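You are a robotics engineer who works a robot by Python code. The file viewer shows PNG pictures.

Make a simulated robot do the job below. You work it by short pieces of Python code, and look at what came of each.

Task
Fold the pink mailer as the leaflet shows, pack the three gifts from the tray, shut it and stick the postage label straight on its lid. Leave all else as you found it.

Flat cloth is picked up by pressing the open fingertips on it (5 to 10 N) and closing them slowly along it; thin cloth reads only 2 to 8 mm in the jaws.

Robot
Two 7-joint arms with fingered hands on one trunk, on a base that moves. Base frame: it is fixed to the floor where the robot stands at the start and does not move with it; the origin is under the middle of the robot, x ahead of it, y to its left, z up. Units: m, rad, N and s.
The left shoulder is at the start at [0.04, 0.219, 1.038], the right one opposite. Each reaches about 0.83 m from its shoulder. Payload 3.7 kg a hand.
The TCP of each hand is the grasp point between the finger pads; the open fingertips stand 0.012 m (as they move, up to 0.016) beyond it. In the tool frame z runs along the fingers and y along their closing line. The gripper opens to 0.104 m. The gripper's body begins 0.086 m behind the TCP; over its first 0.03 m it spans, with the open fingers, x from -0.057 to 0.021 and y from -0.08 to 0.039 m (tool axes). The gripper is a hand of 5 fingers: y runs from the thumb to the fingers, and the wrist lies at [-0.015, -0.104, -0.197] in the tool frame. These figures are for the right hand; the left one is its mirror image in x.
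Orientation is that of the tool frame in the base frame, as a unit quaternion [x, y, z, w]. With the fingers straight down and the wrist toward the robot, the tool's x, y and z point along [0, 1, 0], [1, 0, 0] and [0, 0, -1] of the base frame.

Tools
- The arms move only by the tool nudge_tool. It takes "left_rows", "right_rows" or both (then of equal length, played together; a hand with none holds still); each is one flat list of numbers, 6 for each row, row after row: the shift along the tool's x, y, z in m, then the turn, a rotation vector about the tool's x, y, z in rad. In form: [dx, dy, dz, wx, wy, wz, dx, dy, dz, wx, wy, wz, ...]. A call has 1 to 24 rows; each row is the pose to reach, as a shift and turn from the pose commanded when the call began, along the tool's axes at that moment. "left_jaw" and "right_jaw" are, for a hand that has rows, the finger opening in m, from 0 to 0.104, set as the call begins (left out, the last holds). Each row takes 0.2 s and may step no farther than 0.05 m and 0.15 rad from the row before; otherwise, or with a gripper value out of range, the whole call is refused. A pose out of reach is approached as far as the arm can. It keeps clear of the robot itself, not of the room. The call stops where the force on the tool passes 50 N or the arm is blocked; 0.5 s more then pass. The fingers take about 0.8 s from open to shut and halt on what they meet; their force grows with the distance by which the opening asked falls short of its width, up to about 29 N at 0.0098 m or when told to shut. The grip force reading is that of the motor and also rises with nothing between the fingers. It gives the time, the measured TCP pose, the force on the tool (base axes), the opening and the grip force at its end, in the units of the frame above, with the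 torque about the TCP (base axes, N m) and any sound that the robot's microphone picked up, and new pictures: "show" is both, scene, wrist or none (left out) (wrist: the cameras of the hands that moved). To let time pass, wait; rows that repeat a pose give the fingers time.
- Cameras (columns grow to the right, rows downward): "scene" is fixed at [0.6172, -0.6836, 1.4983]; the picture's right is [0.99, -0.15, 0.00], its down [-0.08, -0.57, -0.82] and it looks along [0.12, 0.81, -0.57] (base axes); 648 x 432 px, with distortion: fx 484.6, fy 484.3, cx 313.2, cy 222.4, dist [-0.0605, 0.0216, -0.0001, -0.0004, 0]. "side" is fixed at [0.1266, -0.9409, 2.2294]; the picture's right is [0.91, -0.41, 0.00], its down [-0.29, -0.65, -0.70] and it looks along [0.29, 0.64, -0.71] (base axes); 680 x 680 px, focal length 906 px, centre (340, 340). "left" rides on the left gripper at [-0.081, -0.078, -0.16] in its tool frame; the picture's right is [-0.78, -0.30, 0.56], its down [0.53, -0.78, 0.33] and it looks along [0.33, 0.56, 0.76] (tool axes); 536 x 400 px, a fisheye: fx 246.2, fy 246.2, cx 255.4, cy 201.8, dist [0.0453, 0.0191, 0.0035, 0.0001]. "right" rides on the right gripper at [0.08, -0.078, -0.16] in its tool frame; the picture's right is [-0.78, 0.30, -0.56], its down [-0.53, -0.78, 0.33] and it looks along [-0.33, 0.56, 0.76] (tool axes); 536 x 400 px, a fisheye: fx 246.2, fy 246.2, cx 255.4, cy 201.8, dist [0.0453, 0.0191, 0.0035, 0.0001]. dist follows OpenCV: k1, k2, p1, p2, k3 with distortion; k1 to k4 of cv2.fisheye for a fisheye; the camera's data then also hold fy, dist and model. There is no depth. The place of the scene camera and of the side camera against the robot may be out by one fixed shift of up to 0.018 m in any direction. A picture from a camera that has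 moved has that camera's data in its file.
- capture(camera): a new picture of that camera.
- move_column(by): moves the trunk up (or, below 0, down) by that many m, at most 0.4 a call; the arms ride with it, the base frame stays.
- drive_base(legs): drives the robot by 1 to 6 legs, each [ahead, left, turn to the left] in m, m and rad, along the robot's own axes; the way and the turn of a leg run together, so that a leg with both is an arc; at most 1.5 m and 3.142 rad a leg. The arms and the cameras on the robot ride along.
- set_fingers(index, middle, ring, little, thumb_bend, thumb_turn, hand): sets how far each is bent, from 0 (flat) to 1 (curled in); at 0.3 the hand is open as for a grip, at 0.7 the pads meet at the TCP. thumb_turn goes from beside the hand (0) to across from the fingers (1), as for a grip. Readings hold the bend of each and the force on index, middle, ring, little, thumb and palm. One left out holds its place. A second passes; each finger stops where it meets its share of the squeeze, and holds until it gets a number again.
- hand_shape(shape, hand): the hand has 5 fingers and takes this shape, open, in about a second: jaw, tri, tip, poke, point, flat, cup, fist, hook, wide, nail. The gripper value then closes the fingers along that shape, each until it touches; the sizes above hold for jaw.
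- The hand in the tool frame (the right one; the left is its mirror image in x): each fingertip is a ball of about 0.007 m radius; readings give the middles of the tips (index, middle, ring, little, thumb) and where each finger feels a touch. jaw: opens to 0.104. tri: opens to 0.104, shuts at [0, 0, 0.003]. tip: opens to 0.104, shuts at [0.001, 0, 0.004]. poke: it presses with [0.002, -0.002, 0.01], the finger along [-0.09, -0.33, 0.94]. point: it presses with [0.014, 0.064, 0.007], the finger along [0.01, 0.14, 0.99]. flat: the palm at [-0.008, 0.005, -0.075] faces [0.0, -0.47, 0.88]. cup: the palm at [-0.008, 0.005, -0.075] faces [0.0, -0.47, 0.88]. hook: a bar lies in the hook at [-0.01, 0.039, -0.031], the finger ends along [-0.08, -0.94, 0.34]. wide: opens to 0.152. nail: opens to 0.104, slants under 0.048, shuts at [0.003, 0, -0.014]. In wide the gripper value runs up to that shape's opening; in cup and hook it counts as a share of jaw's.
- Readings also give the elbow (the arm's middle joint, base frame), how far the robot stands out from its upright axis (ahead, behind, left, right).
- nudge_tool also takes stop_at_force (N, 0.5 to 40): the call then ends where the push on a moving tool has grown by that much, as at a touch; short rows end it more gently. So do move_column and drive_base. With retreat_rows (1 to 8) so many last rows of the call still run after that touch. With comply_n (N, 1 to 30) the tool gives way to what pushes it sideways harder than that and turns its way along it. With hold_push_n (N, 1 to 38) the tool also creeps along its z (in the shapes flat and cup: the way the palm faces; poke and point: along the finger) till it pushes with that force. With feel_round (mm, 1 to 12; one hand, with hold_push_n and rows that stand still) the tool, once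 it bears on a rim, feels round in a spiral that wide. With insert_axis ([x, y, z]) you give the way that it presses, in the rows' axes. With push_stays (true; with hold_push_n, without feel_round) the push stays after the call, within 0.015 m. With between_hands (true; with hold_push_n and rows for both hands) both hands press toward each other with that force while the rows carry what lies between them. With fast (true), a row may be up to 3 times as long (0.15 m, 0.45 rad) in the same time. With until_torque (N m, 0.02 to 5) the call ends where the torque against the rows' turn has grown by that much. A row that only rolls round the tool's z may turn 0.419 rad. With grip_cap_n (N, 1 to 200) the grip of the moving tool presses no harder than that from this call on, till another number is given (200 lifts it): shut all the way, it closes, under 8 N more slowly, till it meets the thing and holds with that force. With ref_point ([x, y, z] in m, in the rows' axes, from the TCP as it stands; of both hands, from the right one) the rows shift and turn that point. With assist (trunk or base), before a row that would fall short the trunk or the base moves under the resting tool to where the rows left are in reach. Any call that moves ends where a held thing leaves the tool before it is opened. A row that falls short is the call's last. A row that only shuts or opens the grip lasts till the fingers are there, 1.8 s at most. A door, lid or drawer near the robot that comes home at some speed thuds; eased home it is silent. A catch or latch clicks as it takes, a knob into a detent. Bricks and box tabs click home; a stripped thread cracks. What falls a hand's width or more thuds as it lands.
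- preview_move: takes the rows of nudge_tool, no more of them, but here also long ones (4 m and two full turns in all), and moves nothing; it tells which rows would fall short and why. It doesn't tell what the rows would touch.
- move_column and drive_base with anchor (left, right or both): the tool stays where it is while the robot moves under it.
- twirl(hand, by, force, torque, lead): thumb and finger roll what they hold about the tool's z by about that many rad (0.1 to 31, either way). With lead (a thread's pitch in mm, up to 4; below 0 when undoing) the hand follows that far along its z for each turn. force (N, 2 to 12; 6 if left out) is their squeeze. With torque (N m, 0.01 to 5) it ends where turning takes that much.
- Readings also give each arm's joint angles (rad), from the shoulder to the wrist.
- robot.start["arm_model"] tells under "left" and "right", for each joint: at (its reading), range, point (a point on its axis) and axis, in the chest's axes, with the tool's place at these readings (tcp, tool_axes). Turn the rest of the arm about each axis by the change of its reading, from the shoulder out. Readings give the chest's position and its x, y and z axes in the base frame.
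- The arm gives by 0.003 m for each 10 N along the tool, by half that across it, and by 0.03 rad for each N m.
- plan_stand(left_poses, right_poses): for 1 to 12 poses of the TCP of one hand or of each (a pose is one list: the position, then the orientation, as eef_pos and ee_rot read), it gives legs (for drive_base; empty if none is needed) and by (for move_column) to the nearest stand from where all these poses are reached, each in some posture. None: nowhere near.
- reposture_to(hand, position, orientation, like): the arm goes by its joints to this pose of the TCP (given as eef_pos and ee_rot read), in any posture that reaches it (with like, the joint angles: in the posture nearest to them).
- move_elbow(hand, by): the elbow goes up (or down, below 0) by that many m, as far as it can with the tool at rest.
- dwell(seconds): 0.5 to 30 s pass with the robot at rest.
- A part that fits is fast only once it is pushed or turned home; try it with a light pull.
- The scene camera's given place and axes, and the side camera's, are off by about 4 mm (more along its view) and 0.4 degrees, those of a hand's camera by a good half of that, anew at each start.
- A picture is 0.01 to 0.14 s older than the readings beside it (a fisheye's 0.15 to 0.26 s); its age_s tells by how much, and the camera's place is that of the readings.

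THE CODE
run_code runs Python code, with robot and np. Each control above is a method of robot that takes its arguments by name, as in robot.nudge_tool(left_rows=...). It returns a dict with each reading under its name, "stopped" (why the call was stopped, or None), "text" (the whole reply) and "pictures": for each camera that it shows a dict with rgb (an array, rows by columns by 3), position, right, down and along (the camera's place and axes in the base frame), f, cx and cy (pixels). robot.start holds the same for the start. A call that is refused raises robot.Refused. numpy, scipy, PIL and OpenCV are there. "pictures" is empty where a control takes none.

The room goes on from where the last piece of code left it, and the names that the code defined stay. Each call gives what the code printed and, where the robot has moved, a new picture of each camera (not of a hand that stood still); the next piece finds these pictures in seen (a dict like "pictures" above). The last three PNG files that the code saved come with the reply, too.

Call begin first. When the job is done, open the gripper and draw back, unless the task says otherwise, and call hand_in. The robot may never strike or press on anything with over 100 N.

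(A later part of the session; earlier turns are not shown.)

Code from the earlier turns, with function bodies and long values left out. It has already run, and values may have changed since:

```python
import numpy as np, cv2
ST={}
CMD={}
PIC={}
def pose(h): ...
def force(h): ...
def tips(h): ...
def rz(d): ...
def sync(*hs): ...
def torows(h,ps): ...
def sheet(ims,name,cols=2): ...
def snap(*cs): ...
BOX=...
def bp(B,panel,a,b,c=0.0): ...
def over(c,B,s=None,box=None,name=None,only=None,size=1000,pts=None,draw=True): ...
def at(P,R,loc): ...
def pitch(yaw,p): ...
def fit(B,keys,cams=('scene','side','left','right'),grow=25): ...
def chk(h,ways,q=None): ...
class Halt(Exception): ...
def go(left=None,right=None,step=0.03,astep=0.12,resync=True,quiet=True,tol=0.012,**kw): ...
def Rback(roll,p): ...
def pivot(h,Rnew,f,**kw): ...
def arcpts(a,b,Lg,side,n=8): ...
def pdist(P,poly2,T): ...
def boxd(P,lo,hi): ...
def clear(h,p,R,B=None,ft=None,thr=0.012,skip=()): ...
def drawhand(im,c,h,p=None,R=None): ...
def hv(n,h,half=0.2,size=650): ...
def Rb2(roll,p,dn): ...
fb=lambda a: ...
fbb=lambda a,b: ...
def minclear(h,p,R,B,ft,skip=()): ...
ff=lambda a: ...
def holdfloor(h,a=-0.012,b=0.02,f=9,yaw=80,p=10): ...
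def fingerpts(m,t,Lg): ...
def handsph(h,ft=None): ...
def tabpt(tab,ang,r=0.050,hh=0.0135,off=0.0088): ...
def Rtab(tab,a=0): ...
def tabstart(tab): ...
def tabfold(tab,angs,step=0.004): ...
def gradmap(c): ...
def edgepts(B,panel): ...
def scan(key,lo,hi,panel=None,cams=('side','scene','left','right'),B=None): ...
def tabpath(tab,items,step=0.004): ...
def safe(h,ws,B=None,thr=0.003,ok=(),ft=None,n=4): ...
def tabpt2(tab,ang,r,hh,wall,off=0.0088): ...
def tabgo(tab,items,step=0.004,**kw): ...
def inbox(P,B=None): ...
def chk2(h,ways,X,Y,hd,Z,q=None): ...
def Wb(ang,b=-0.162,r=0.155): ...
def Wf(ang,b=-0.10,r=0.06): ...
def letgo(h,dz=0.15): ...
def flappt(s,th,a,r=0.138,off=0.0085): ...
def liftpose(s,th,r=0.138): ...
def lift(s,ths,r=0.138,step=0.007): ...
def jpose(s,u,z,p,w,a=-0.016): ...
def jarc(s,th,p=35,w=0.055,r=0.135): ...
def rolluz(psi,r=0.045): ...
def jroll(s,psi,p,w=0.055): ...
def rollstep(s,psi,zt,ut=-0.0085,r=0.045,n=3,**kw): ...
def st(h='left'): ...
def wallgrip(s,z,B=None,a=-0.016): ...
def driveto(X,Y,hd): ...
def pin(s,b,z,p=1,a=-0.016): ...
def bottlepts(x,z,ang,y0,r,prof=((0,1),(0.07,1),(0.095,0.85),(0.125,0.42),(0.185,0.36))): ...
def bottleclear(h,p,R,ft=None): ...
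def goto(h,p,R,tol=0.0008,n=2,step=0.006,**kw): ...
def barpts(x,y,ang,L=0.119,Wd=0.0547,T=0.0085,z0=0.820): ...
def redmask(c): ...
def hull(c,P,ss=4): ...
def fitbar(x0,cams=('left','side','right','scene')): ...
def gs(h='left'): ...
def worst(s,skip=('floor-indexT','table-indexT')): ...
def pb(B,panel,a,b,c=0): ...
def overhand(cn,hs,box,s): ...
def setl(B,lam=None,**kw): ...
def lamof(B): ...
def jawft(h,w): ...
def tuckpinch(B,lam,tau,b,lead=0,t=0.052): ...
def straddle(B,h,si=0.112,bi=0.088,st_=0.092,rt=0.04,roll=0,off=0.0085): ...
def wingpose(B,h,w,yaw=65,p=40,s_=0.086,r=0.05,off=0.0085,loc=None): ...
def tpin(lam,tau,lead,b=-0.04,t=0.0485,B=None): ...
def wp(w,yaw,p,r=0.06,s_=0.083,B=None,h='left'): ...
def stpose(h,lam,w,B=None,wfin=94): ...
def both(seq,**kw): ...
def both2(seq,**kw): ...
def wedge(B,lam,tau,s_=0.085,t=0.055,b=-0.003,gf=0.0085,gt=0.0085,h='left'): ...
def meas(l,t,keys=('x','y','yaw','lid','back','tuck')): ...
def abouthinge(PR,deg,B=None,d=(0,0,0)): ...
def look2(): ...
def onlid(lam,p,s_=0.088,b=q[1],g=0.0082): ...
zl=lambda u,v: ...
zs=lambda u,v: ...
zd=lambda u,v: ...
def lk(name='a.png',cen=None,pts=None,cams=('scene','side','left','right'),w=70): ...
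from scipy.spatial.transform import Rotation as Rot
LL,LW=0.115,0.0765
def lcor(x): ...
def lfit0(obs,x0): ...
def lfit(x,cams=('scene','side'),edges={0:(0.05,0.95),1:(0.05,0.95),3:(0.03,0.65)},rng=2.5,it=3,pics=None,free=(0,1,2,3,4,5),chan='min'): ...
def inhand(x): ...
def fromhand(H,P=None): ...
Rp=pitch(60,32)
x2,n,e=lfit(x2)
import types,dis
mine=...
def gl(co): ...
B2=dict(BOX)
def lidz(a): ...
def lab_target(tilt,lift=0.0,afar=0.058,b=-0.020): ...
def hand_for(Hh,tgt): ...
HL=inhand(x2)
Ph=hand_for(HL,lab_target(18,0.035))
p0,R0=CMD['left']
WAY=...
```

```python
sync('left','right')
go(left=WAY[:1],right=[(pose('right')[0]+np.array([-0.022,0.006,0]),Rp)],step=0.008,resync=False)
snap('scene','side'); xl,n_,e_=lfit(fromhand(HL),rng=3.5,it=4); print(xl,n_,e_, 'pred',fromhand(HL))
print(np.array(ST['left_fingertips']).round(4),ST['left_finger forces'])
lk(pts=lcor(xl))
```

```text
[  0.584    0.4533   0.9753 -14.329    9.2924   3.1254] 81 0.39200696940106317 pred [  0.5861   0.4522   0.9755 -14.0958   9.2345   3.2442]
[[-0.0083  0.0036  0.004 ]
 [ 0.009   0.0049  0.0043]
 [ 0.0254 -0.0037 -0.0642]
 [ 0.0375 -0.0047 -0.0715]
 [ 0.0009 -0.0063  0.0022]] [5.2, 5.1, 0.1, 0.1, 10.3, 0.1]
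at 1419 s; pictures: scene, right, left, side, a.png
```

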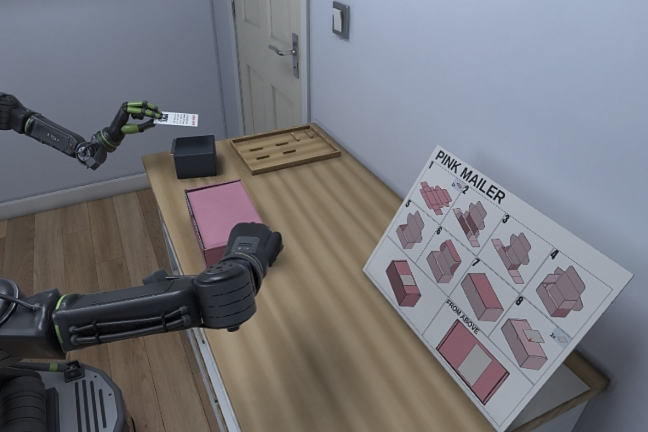

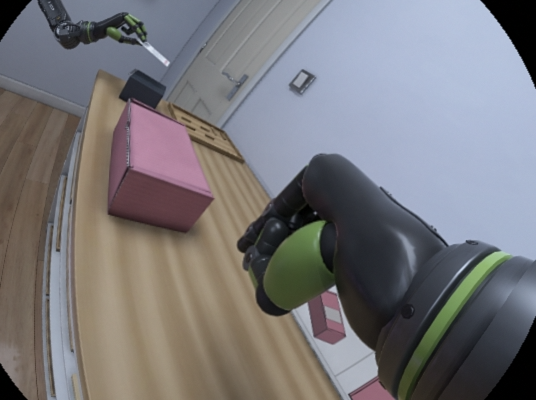

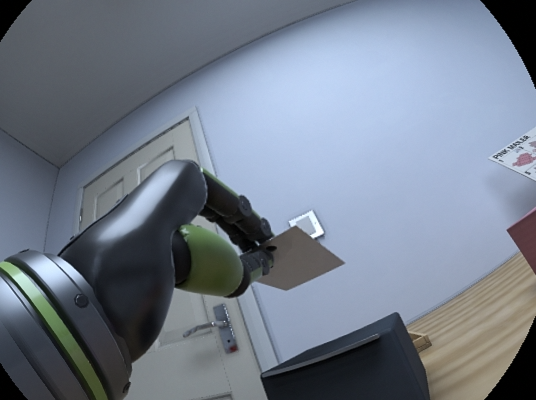

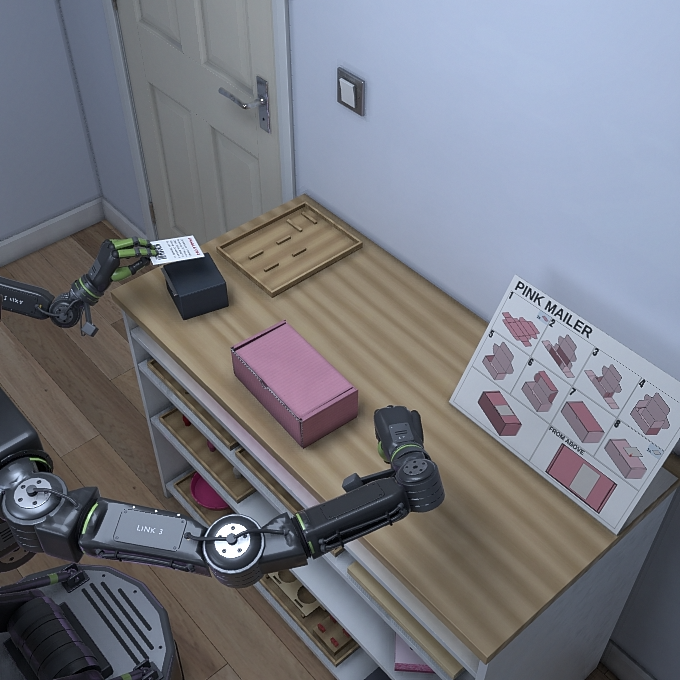

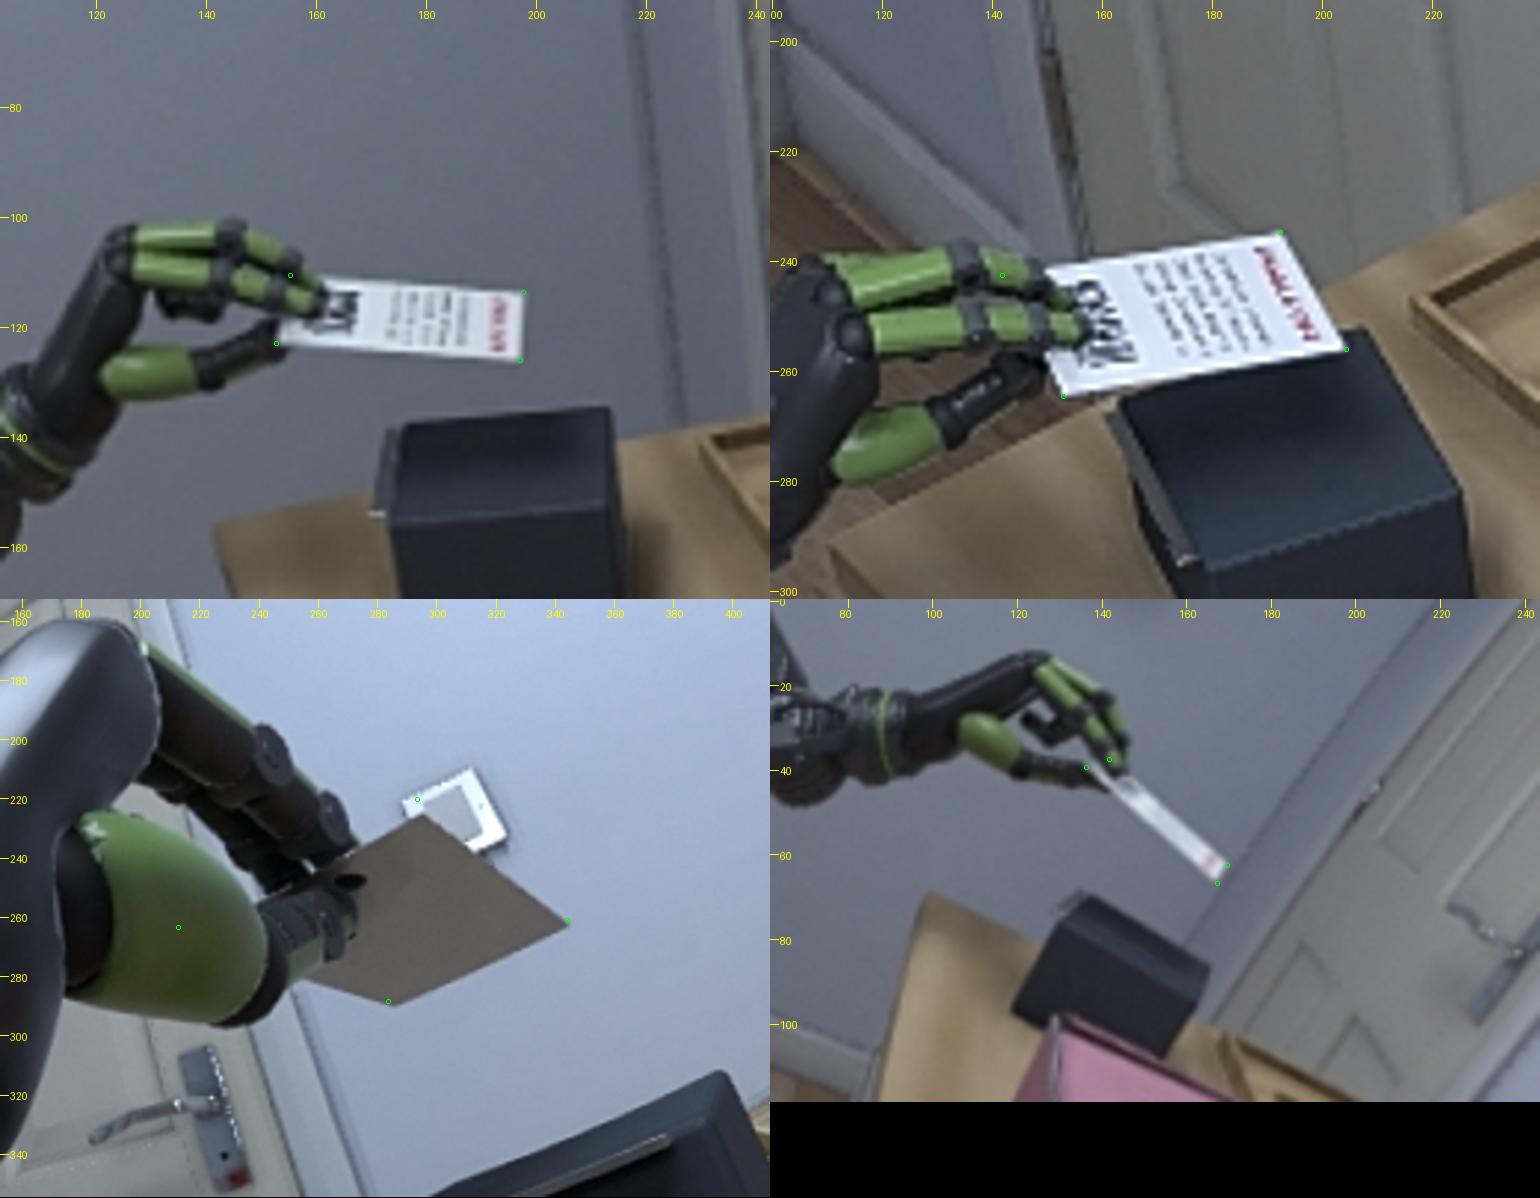

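```python
go(left=WAY[1:3],step=0.016,astep=0.03,resync=False)
snap(); xl,n_,e_=lfit(fromhand(HL),rng=3.5,it=4); print(xl,n_,e_, 'pred',fromhand(HL))
print(np.array(ST['left_fingertips']).round(4),ST['left_finger forces'])
print(inbox(lcor(xl)))
lk(pts=lcor(xl))
```

```text
[ 0.603   0.0437  0.9699 -3.5924 17.0647 -0.7093] 80 0.6805839882696182 pred [ 0.6033  0.043   0.9691 -3.7741 17.6868  0.2063]
[[-0.0089  0.0033  0.004 ]
 [ 0.0101  0.0048  0.0031]
 [ 0.0254 -0.0037 -0.0642]
 [ 0.0375 -0.0047 -0.0715]
 [ 0.0001 -0.0063  0.0018]] [5.3, 5.0, 0.1, 0.0, 10.3, 0.0]
[[ 0.0579  0.0181  0.1316]
 [ 0.0581 -0.0584  0.1325]
 [-0.0518 -0.0584  0.1662]
 [-0.0521  0.0181  0.1653]]
at 1426 s; pictures: scene, left, side, a.png
```

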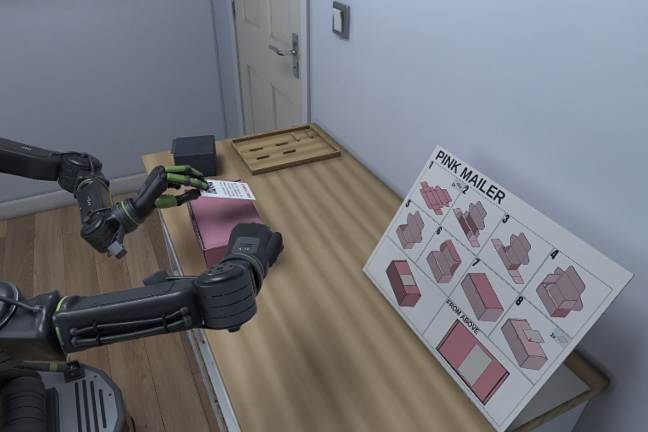

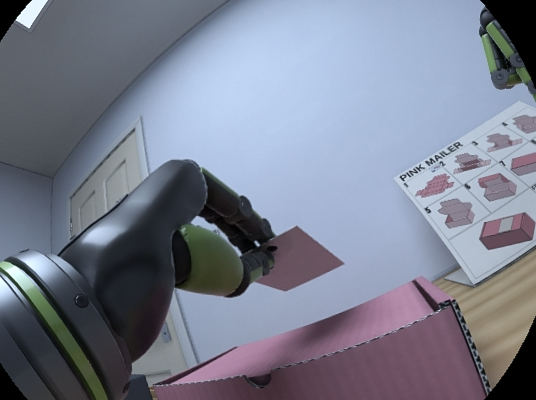

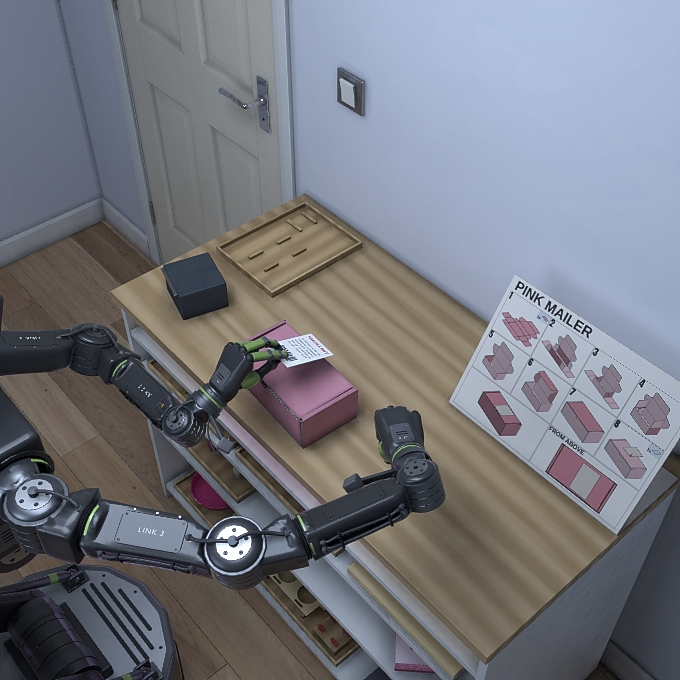

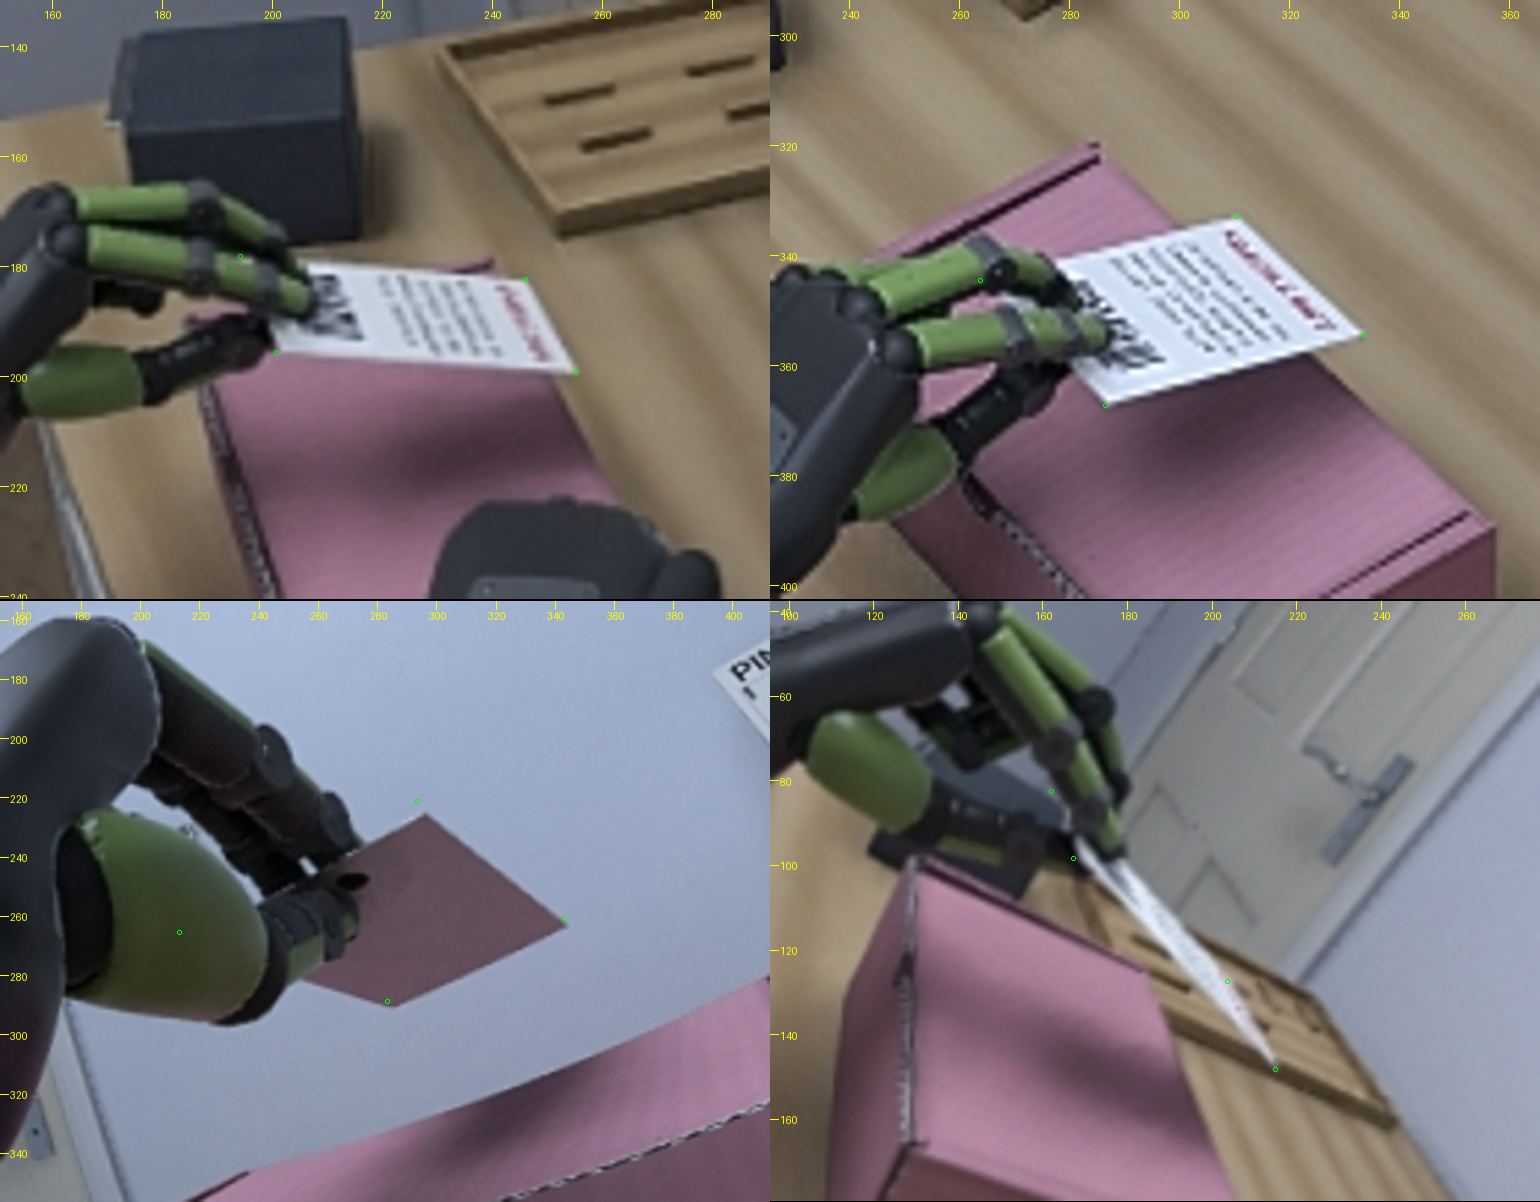

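```python
xl,n_,e_=lfit(xl,rng=1.5,it=3); print(xl,n_,e_)
HL=inhand(xl)
P1=hand_for(HL,lab_target(18,0.011)); print(P1[0],(P1[1]*pitch(0,90).inv()).as_euler('ZYX',degrees=True))
go(left=[P1],step=0.005,astep=0.02,resync=False,stop_at_force=3)
snap(); xl,n_,e_=lfit(fromhand(HL),rng=2,it=3); xl,n_,e_=lfit(xl,rng=1.3,it=2); print(xl,n_,e_, 'pred',fromhand(HL))
print(np.array(ST['left_fingertips']).round(4),ST['left_finger forces'],force('left'))
print(inbox(lcor(xl)))
lk(pts=lcor(xl))
```

```text
[ 0.6033  0.0438  0.9698 -3.431  17.3881 -0.5391] 78 0.23566597050408167
[0.557  0.0449 0.9471] [-3.9576 11.4662 -2.5499]
[ 0.6031  0.0422  0.9291 -4.4478 17.9551  1.3995] 76 0.1079689679343716 pred [ 0.6038  0.0443  0.9294 -3.6287 17.8723  0.2064]
[[-0.0089  0.0033  0.004 ]
 [ 0.0084  0.0048  0.0046]
 [ 0.0254 -0.0037 -0.0642]
 [ 0.0375 -0.0047 -0.0715]
 [ 0.0001 -0.0063  0.0018]] [5.2, 4.9, 0.1, 0.0, 10.0, 0.0] [ 0.9588 -0.284   0.8   ]
[[ 0.0589  0.0158  0.0913]
 [ 0.0571 -0.0607  0.0895]
 [-0.0523 -0.059   0.125 ]
 [-0.0505  0.0175  0.1268]]
at 1428 s; pictures: scene, left, side, a.png
```

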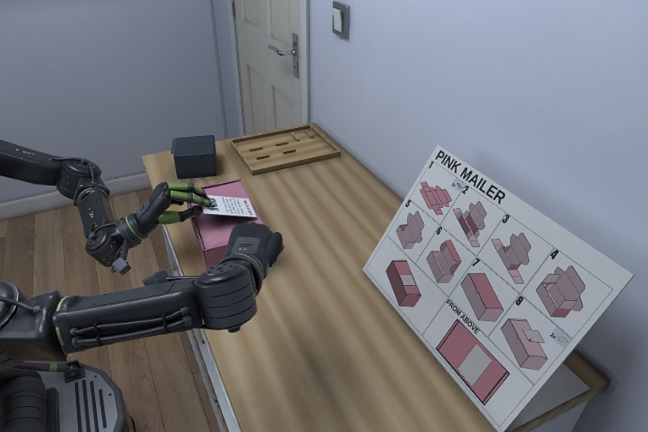

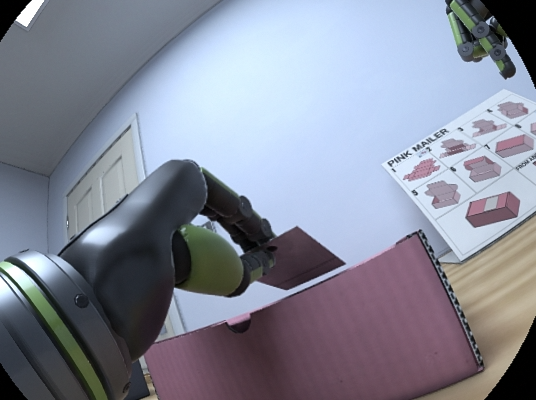

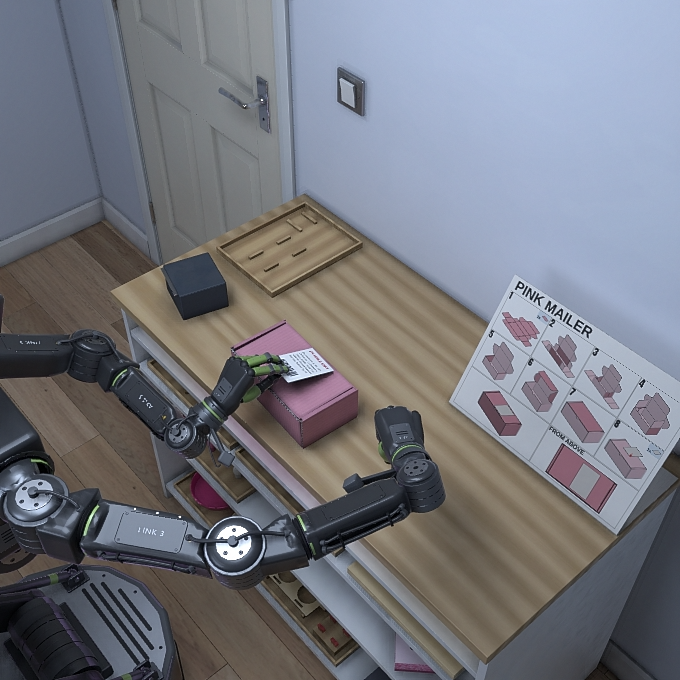

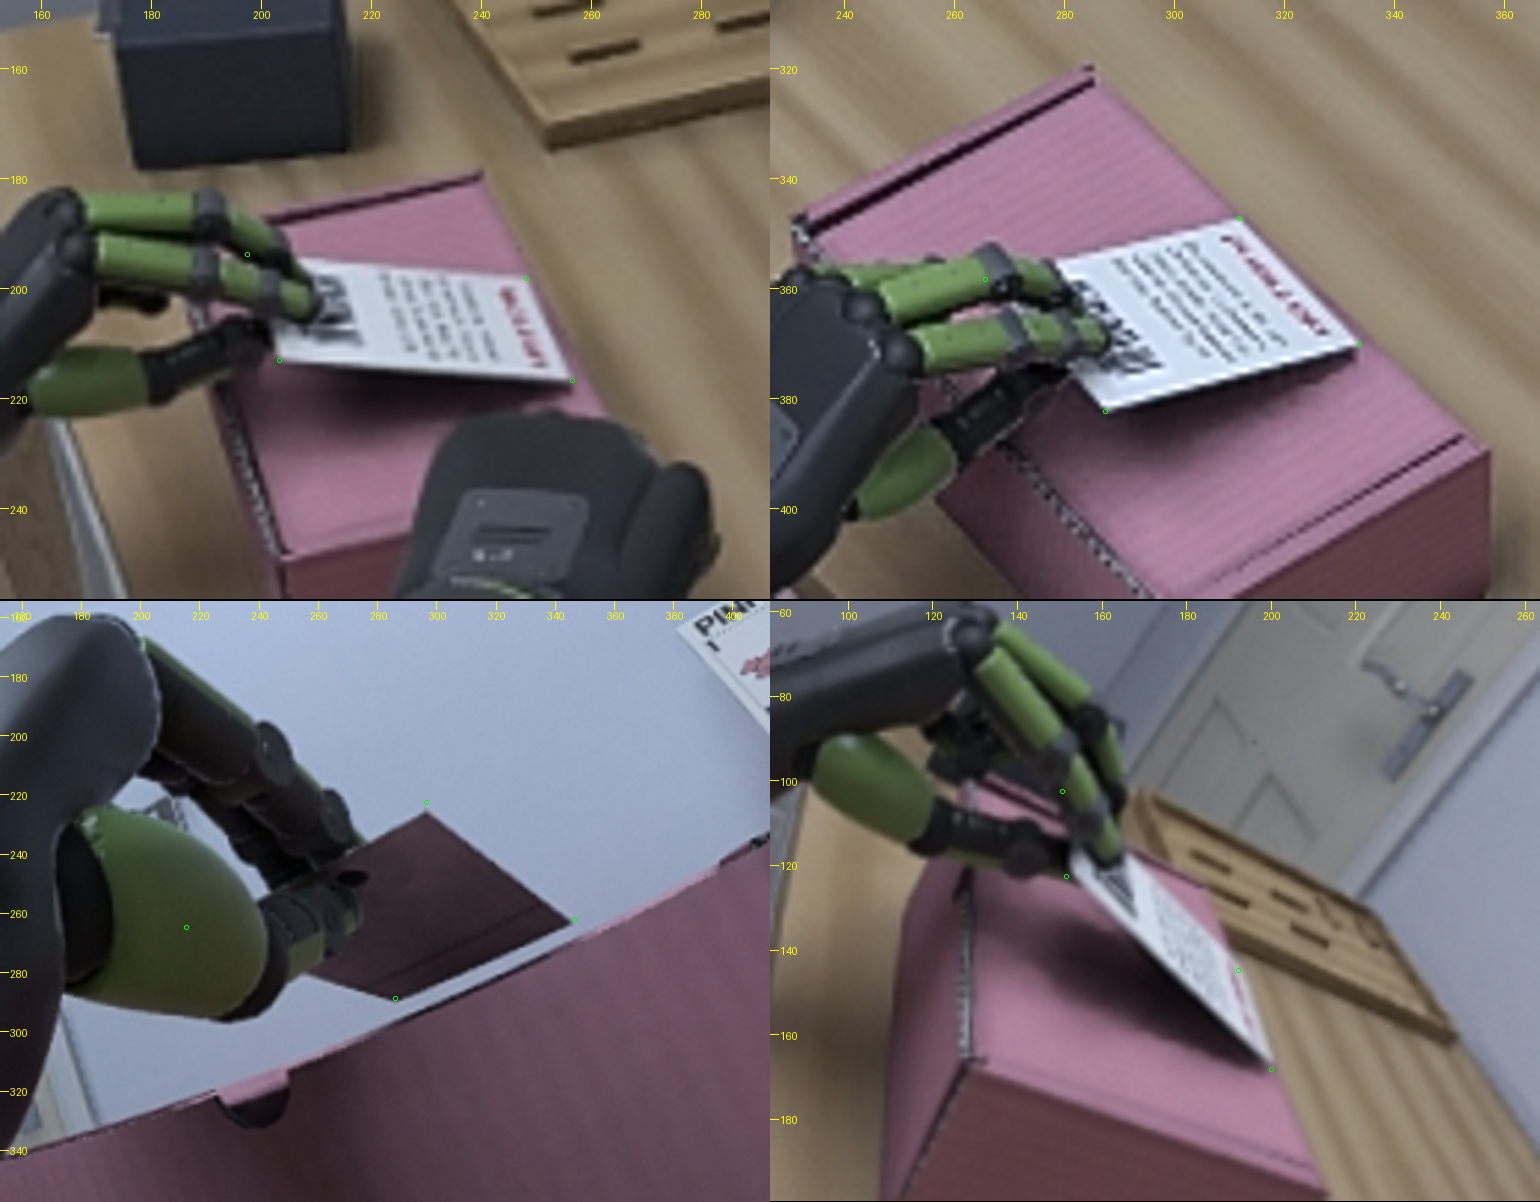

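```python
HL2=inhand(xl)
HLm=(0.7*HL2[0]+0.3*HL[0], Rot.concatenate([HL2[1],HL[1]]).mean(weights=[0.7,0.3]))
P2=hand_for(HLm,lab_target(18,0.004)); print(P2[0],(P2[1]*pitch(0,90).inv()).as_euler('ZYX',degrees=True))
sync('left'); go(left=[P2],step=0.002,astep=0.006,resync=False,stop_at_force=3)
def meas(Hh,cams=('scene','side'),**kw):
    snap(); x_,n_,e_=lfit(fromhand(Hh),cams=cams,rng=2,it=3,**kw); x_,n_,e_=lfit(x_,cams=cams,rng=1.3,it=2,**kw); print('label',x_,n_,round(e_,2)); print(inbox(lcor(x_))); return x_
xl=meas(HLm); print('pred',fromhand(HLm))
print(pose('left')[0],ST['left_finger forces'],force('left'))
lk(pts=lcor(xl))
```

```text
[0.5574 0.0459 0.9403] [-3.2859 11.4152 -3.3592]
label [ 0.6026  0.0445  0.9232 -4.3318 17.2464 -0.243 ] 75 0.15
[[ 0.058   0.0181  0.085 ]
 [ 0.0571 -0.0584  0.0853]
 [-0.0527 -0.0569  0.1194]
 [-0.0518  0.0196  0.1191]]
pred [ 0.6031  0.0448  0.9238 -3.3573 18.3016  0.1019]
[0.5573 0.0467 0.9397] [5.5, 4.9, 0.0, 0.0, 10.3, 0.0] [-0.3444 -0.1066  0.1   ]
at 1430 s; pictures: scene, left, side, a.png
```

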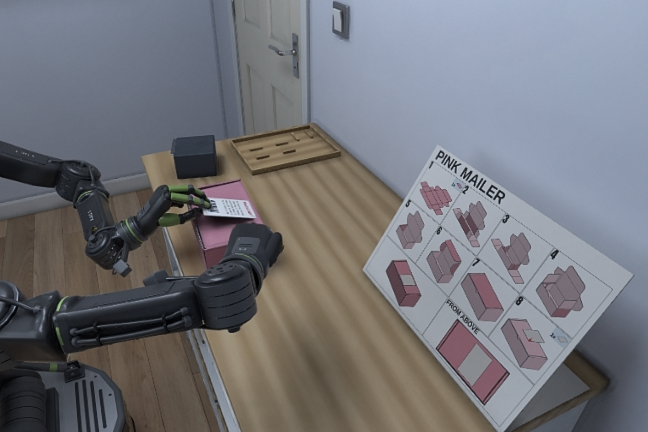

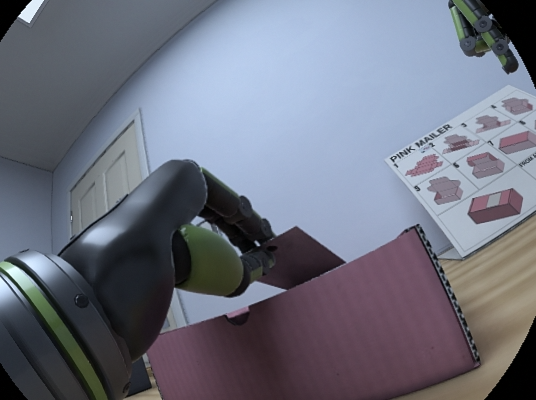

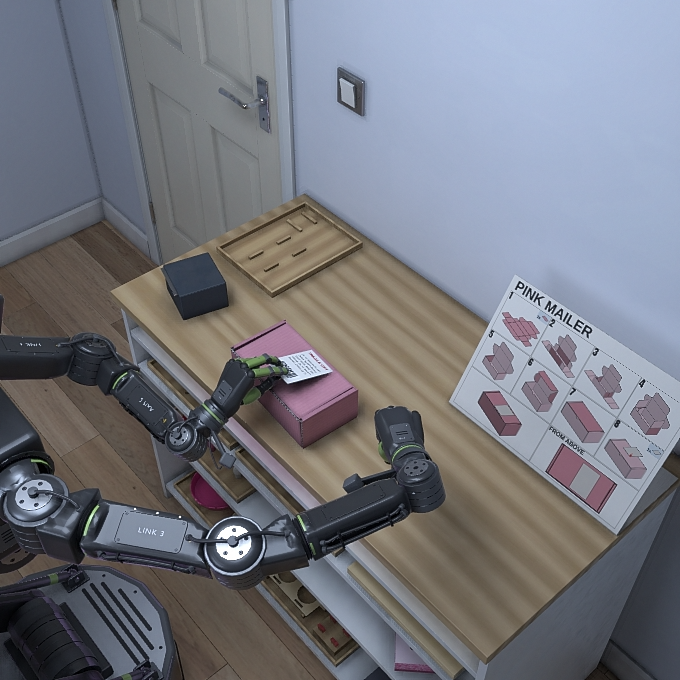

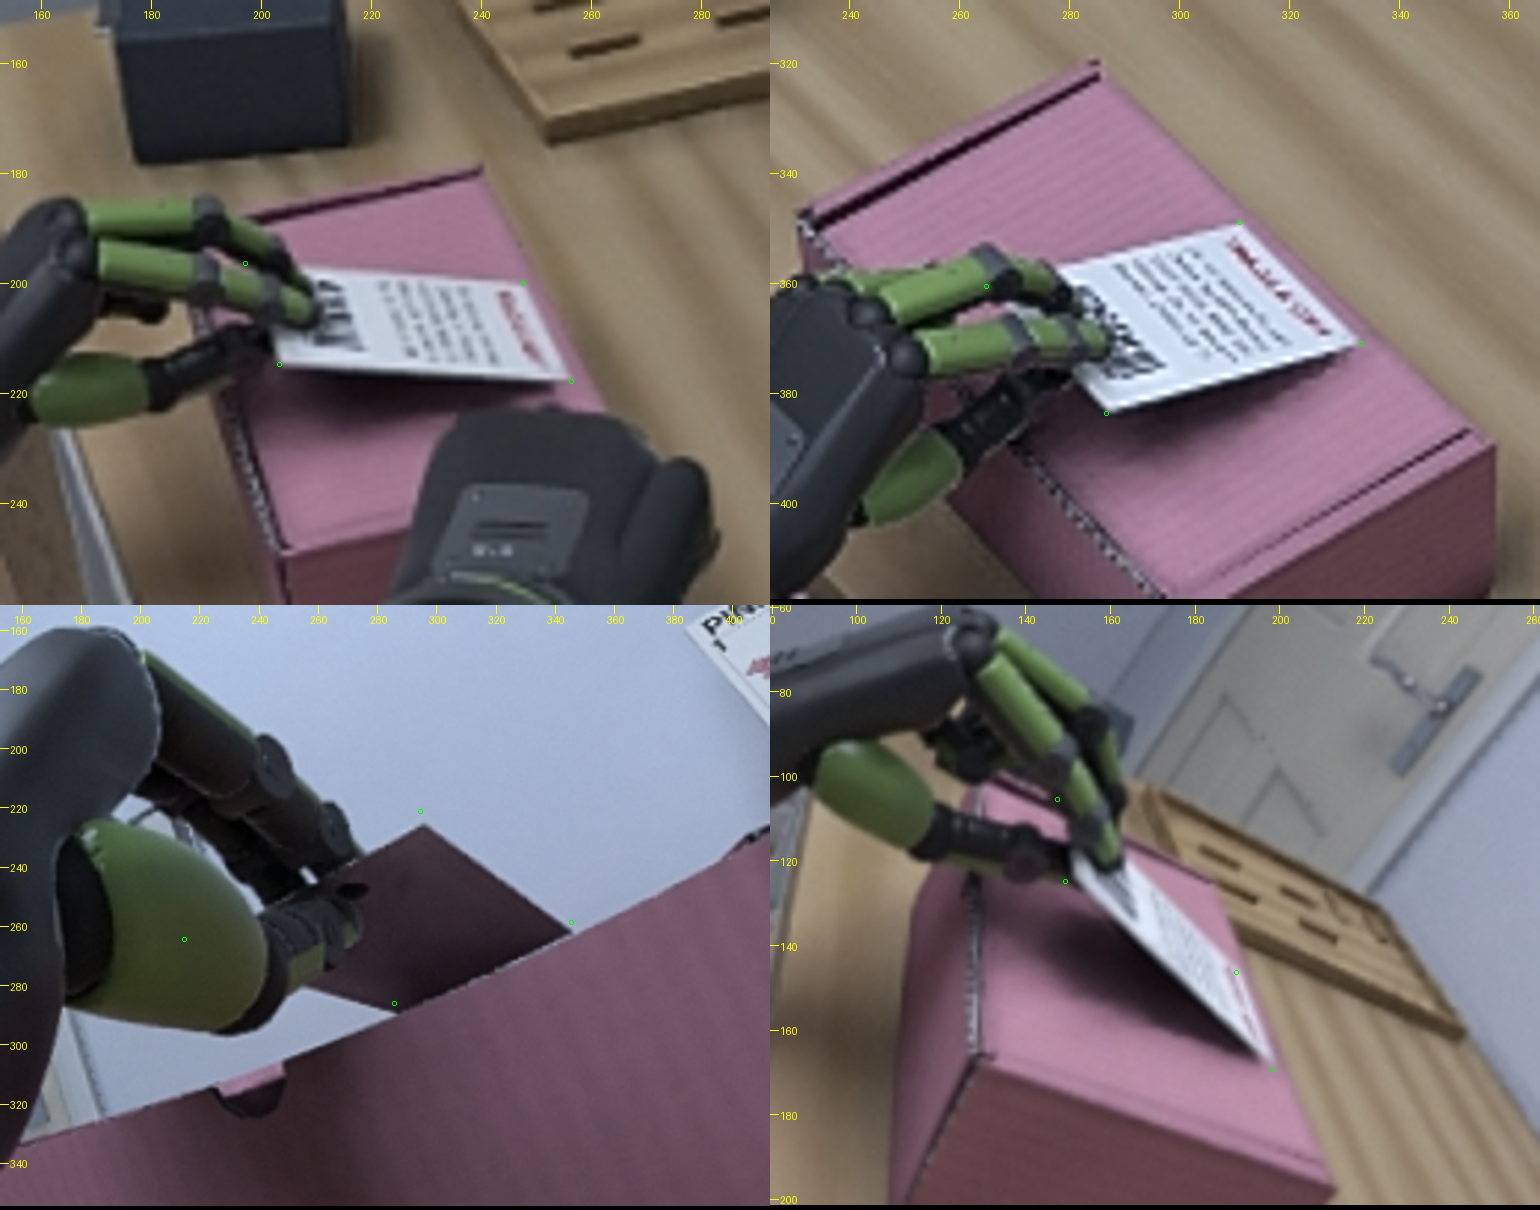

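```python
UA=rz(BOX['yaw']).apply([1,0,0]); UB=rz(BOX['yaw']).apply([0,1,0]); UZ=np.array([0,0,1.0])
p,R=CMD['left']; far=bp(BOX,'floor',0.058,-0.020,0.082)
p=far+rz(0.5).apply(p-far); R=rz(0.5)*R
go(left=[(p-0.004*UZ-0.0011*UA,R)],step=0.0015,astep=0.006,resync=False,stop_at_force=3)
xl=meas(inhand(xl) if False else HLm)
print(pose('left')[0],ST['left_finger forces'],force('left'))
lk(pts=lcor(xl))
TIP=np.array(ST['right_fingertips'][0])
def rtip(a,b,z,R=Rp): return at(bp(BOX,'floor',a,b,z+0.007-0.821),R,TIP)
WR=[rtip(0.02,-0.20,0.975),rtip(0.047,-0.06,0.965),rtip(0.047,-0.02,0.935)]
chk('right',WR); print(robot.preview_move(right_rows=torows('right',WR+[rtip(0.047,-0.02,0.905)]))['text'])
```

```text
label [ 0.6018  0.0438  0.9217 -3.758  15.6312 -0.1022] 77 0.17
[[ 0.0574  0.018   0.0851]
 [ 0.0572 -0.0585  0.0852]
 [-0.0536 -0.0582  0.1162]
 [-0.0534  0.0183  0.1161]]
[0.5554 0.0448 0.9358] [5.5, 5.0, 0.1, 0.0, 10.3, 0.0] [0.3124 1.0547 0.1   ]
right err 0.0001 q [ 1.58  0.93 -1.37  0.88  2.54 -1.21 -1.24] elbow [ 0.24 -0.28  1.05] wrist [ 0.53 -0.31  1.1 ]
right err 0.0002 q [ 1.58  0.76 -1.43  1.04  2.47 -0.9  -1.07] elbow [ 0.28 -0.24  1.05] wrist [ 0.56 -0.17  1.09]
right err 0.0001 q [ 1.53  0.71 -1.45  1.1   2.45 -0.78 -1.06] elbow [ 0.29 -0.23  1.04] wrist [ 0.56 -0.13  1.06]
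every row is in reach
right fingertips at the last pose, as now bent (base frame): [[0.608, 0.223, 0.911], [0.612, 0.192, 0.952], [0.626, 0.182, 0.957], [0.637, 0.174, 0.962], [0.598, 0.2, 0.947]]
at 1430 s; pictures: scene, left, side, a.png
```

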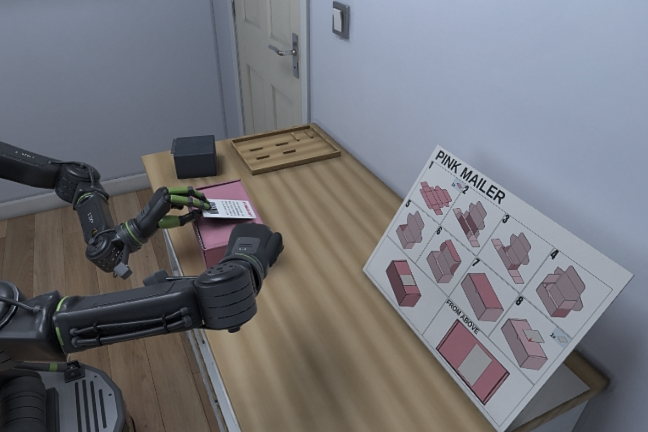

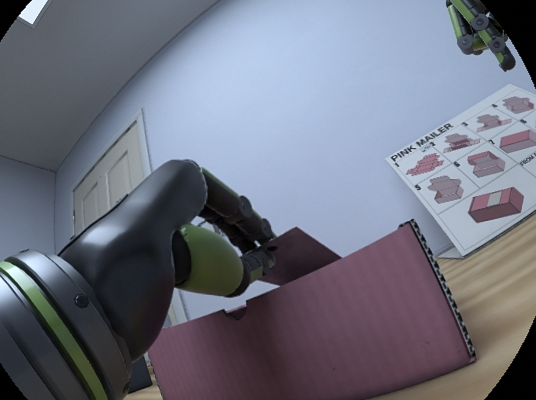

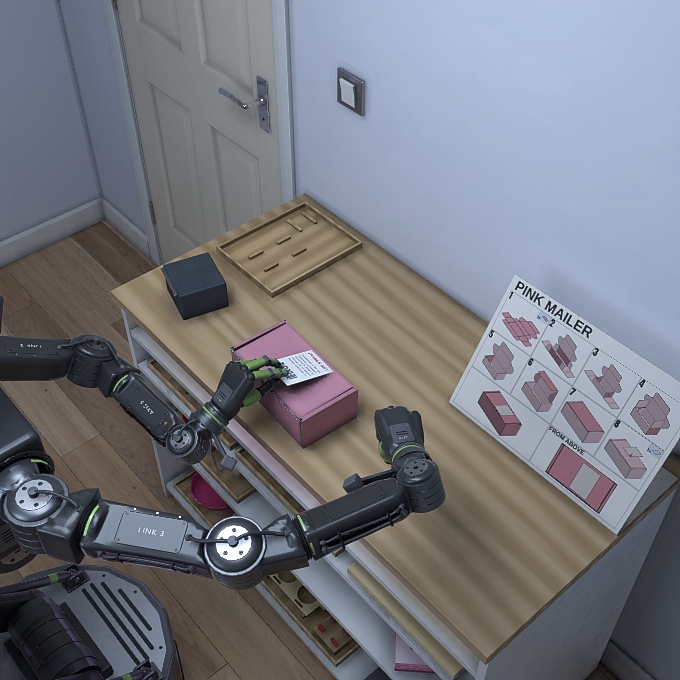

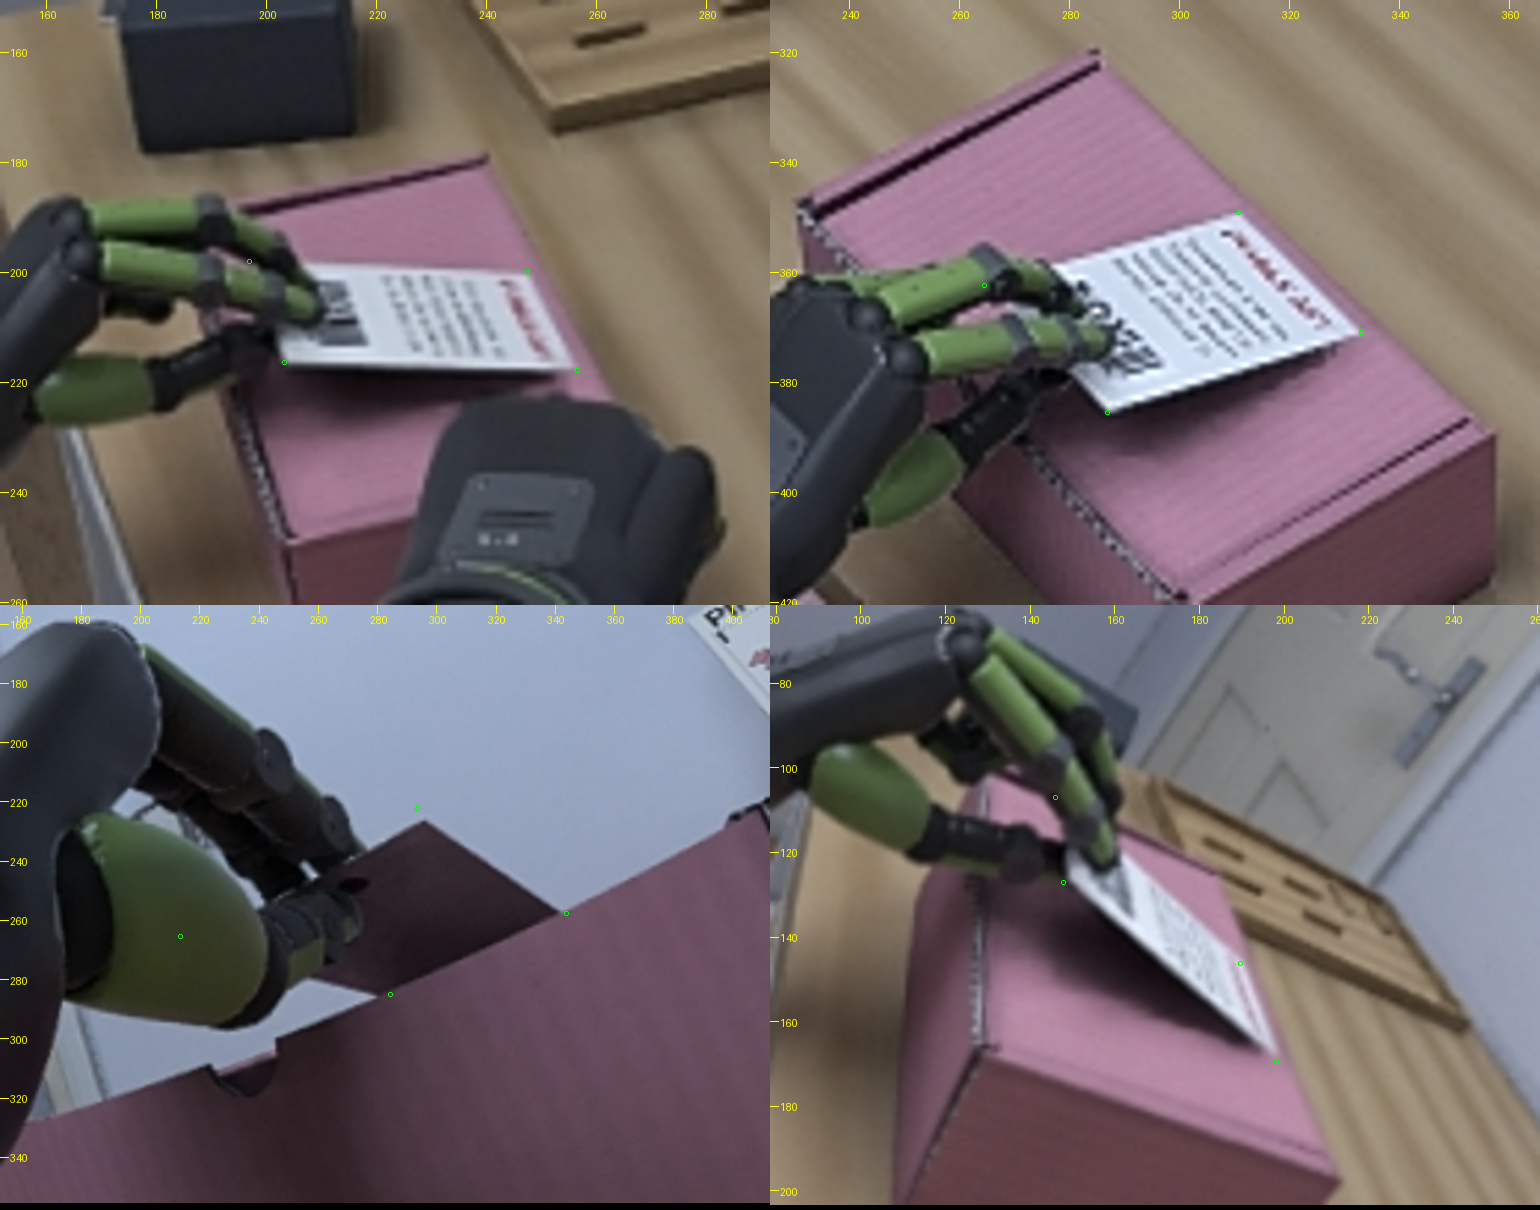

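```python
XL0=xl.copy()
go(right=WR[:2],step=0.02,stop_at_force=5)
goto('right',*rtip(0.048,-0.02,0.925),n=3,stop_at_force=3)
print(inbox(tips('right'))[0], pose('left')[0], ST['left_finger forces'])
lk(pts=np.vstack([lcor(XL0),tips('right')[:1]]))
```

```text
at [0.6488 0.0386 0.9349] F [ 0.4 -0.1 -0.2] [0.0, 0.0, 0.1, 0.0, 0.0, 0.0]
[ 0.0479 -0.0212  0.1115] [0.5556 0.0451 0.9359] [5.3, 5.4, 0.1, 0.0, 10.7, 0.0]
at 1445 s; pictures: scene, right, side, a.png
```

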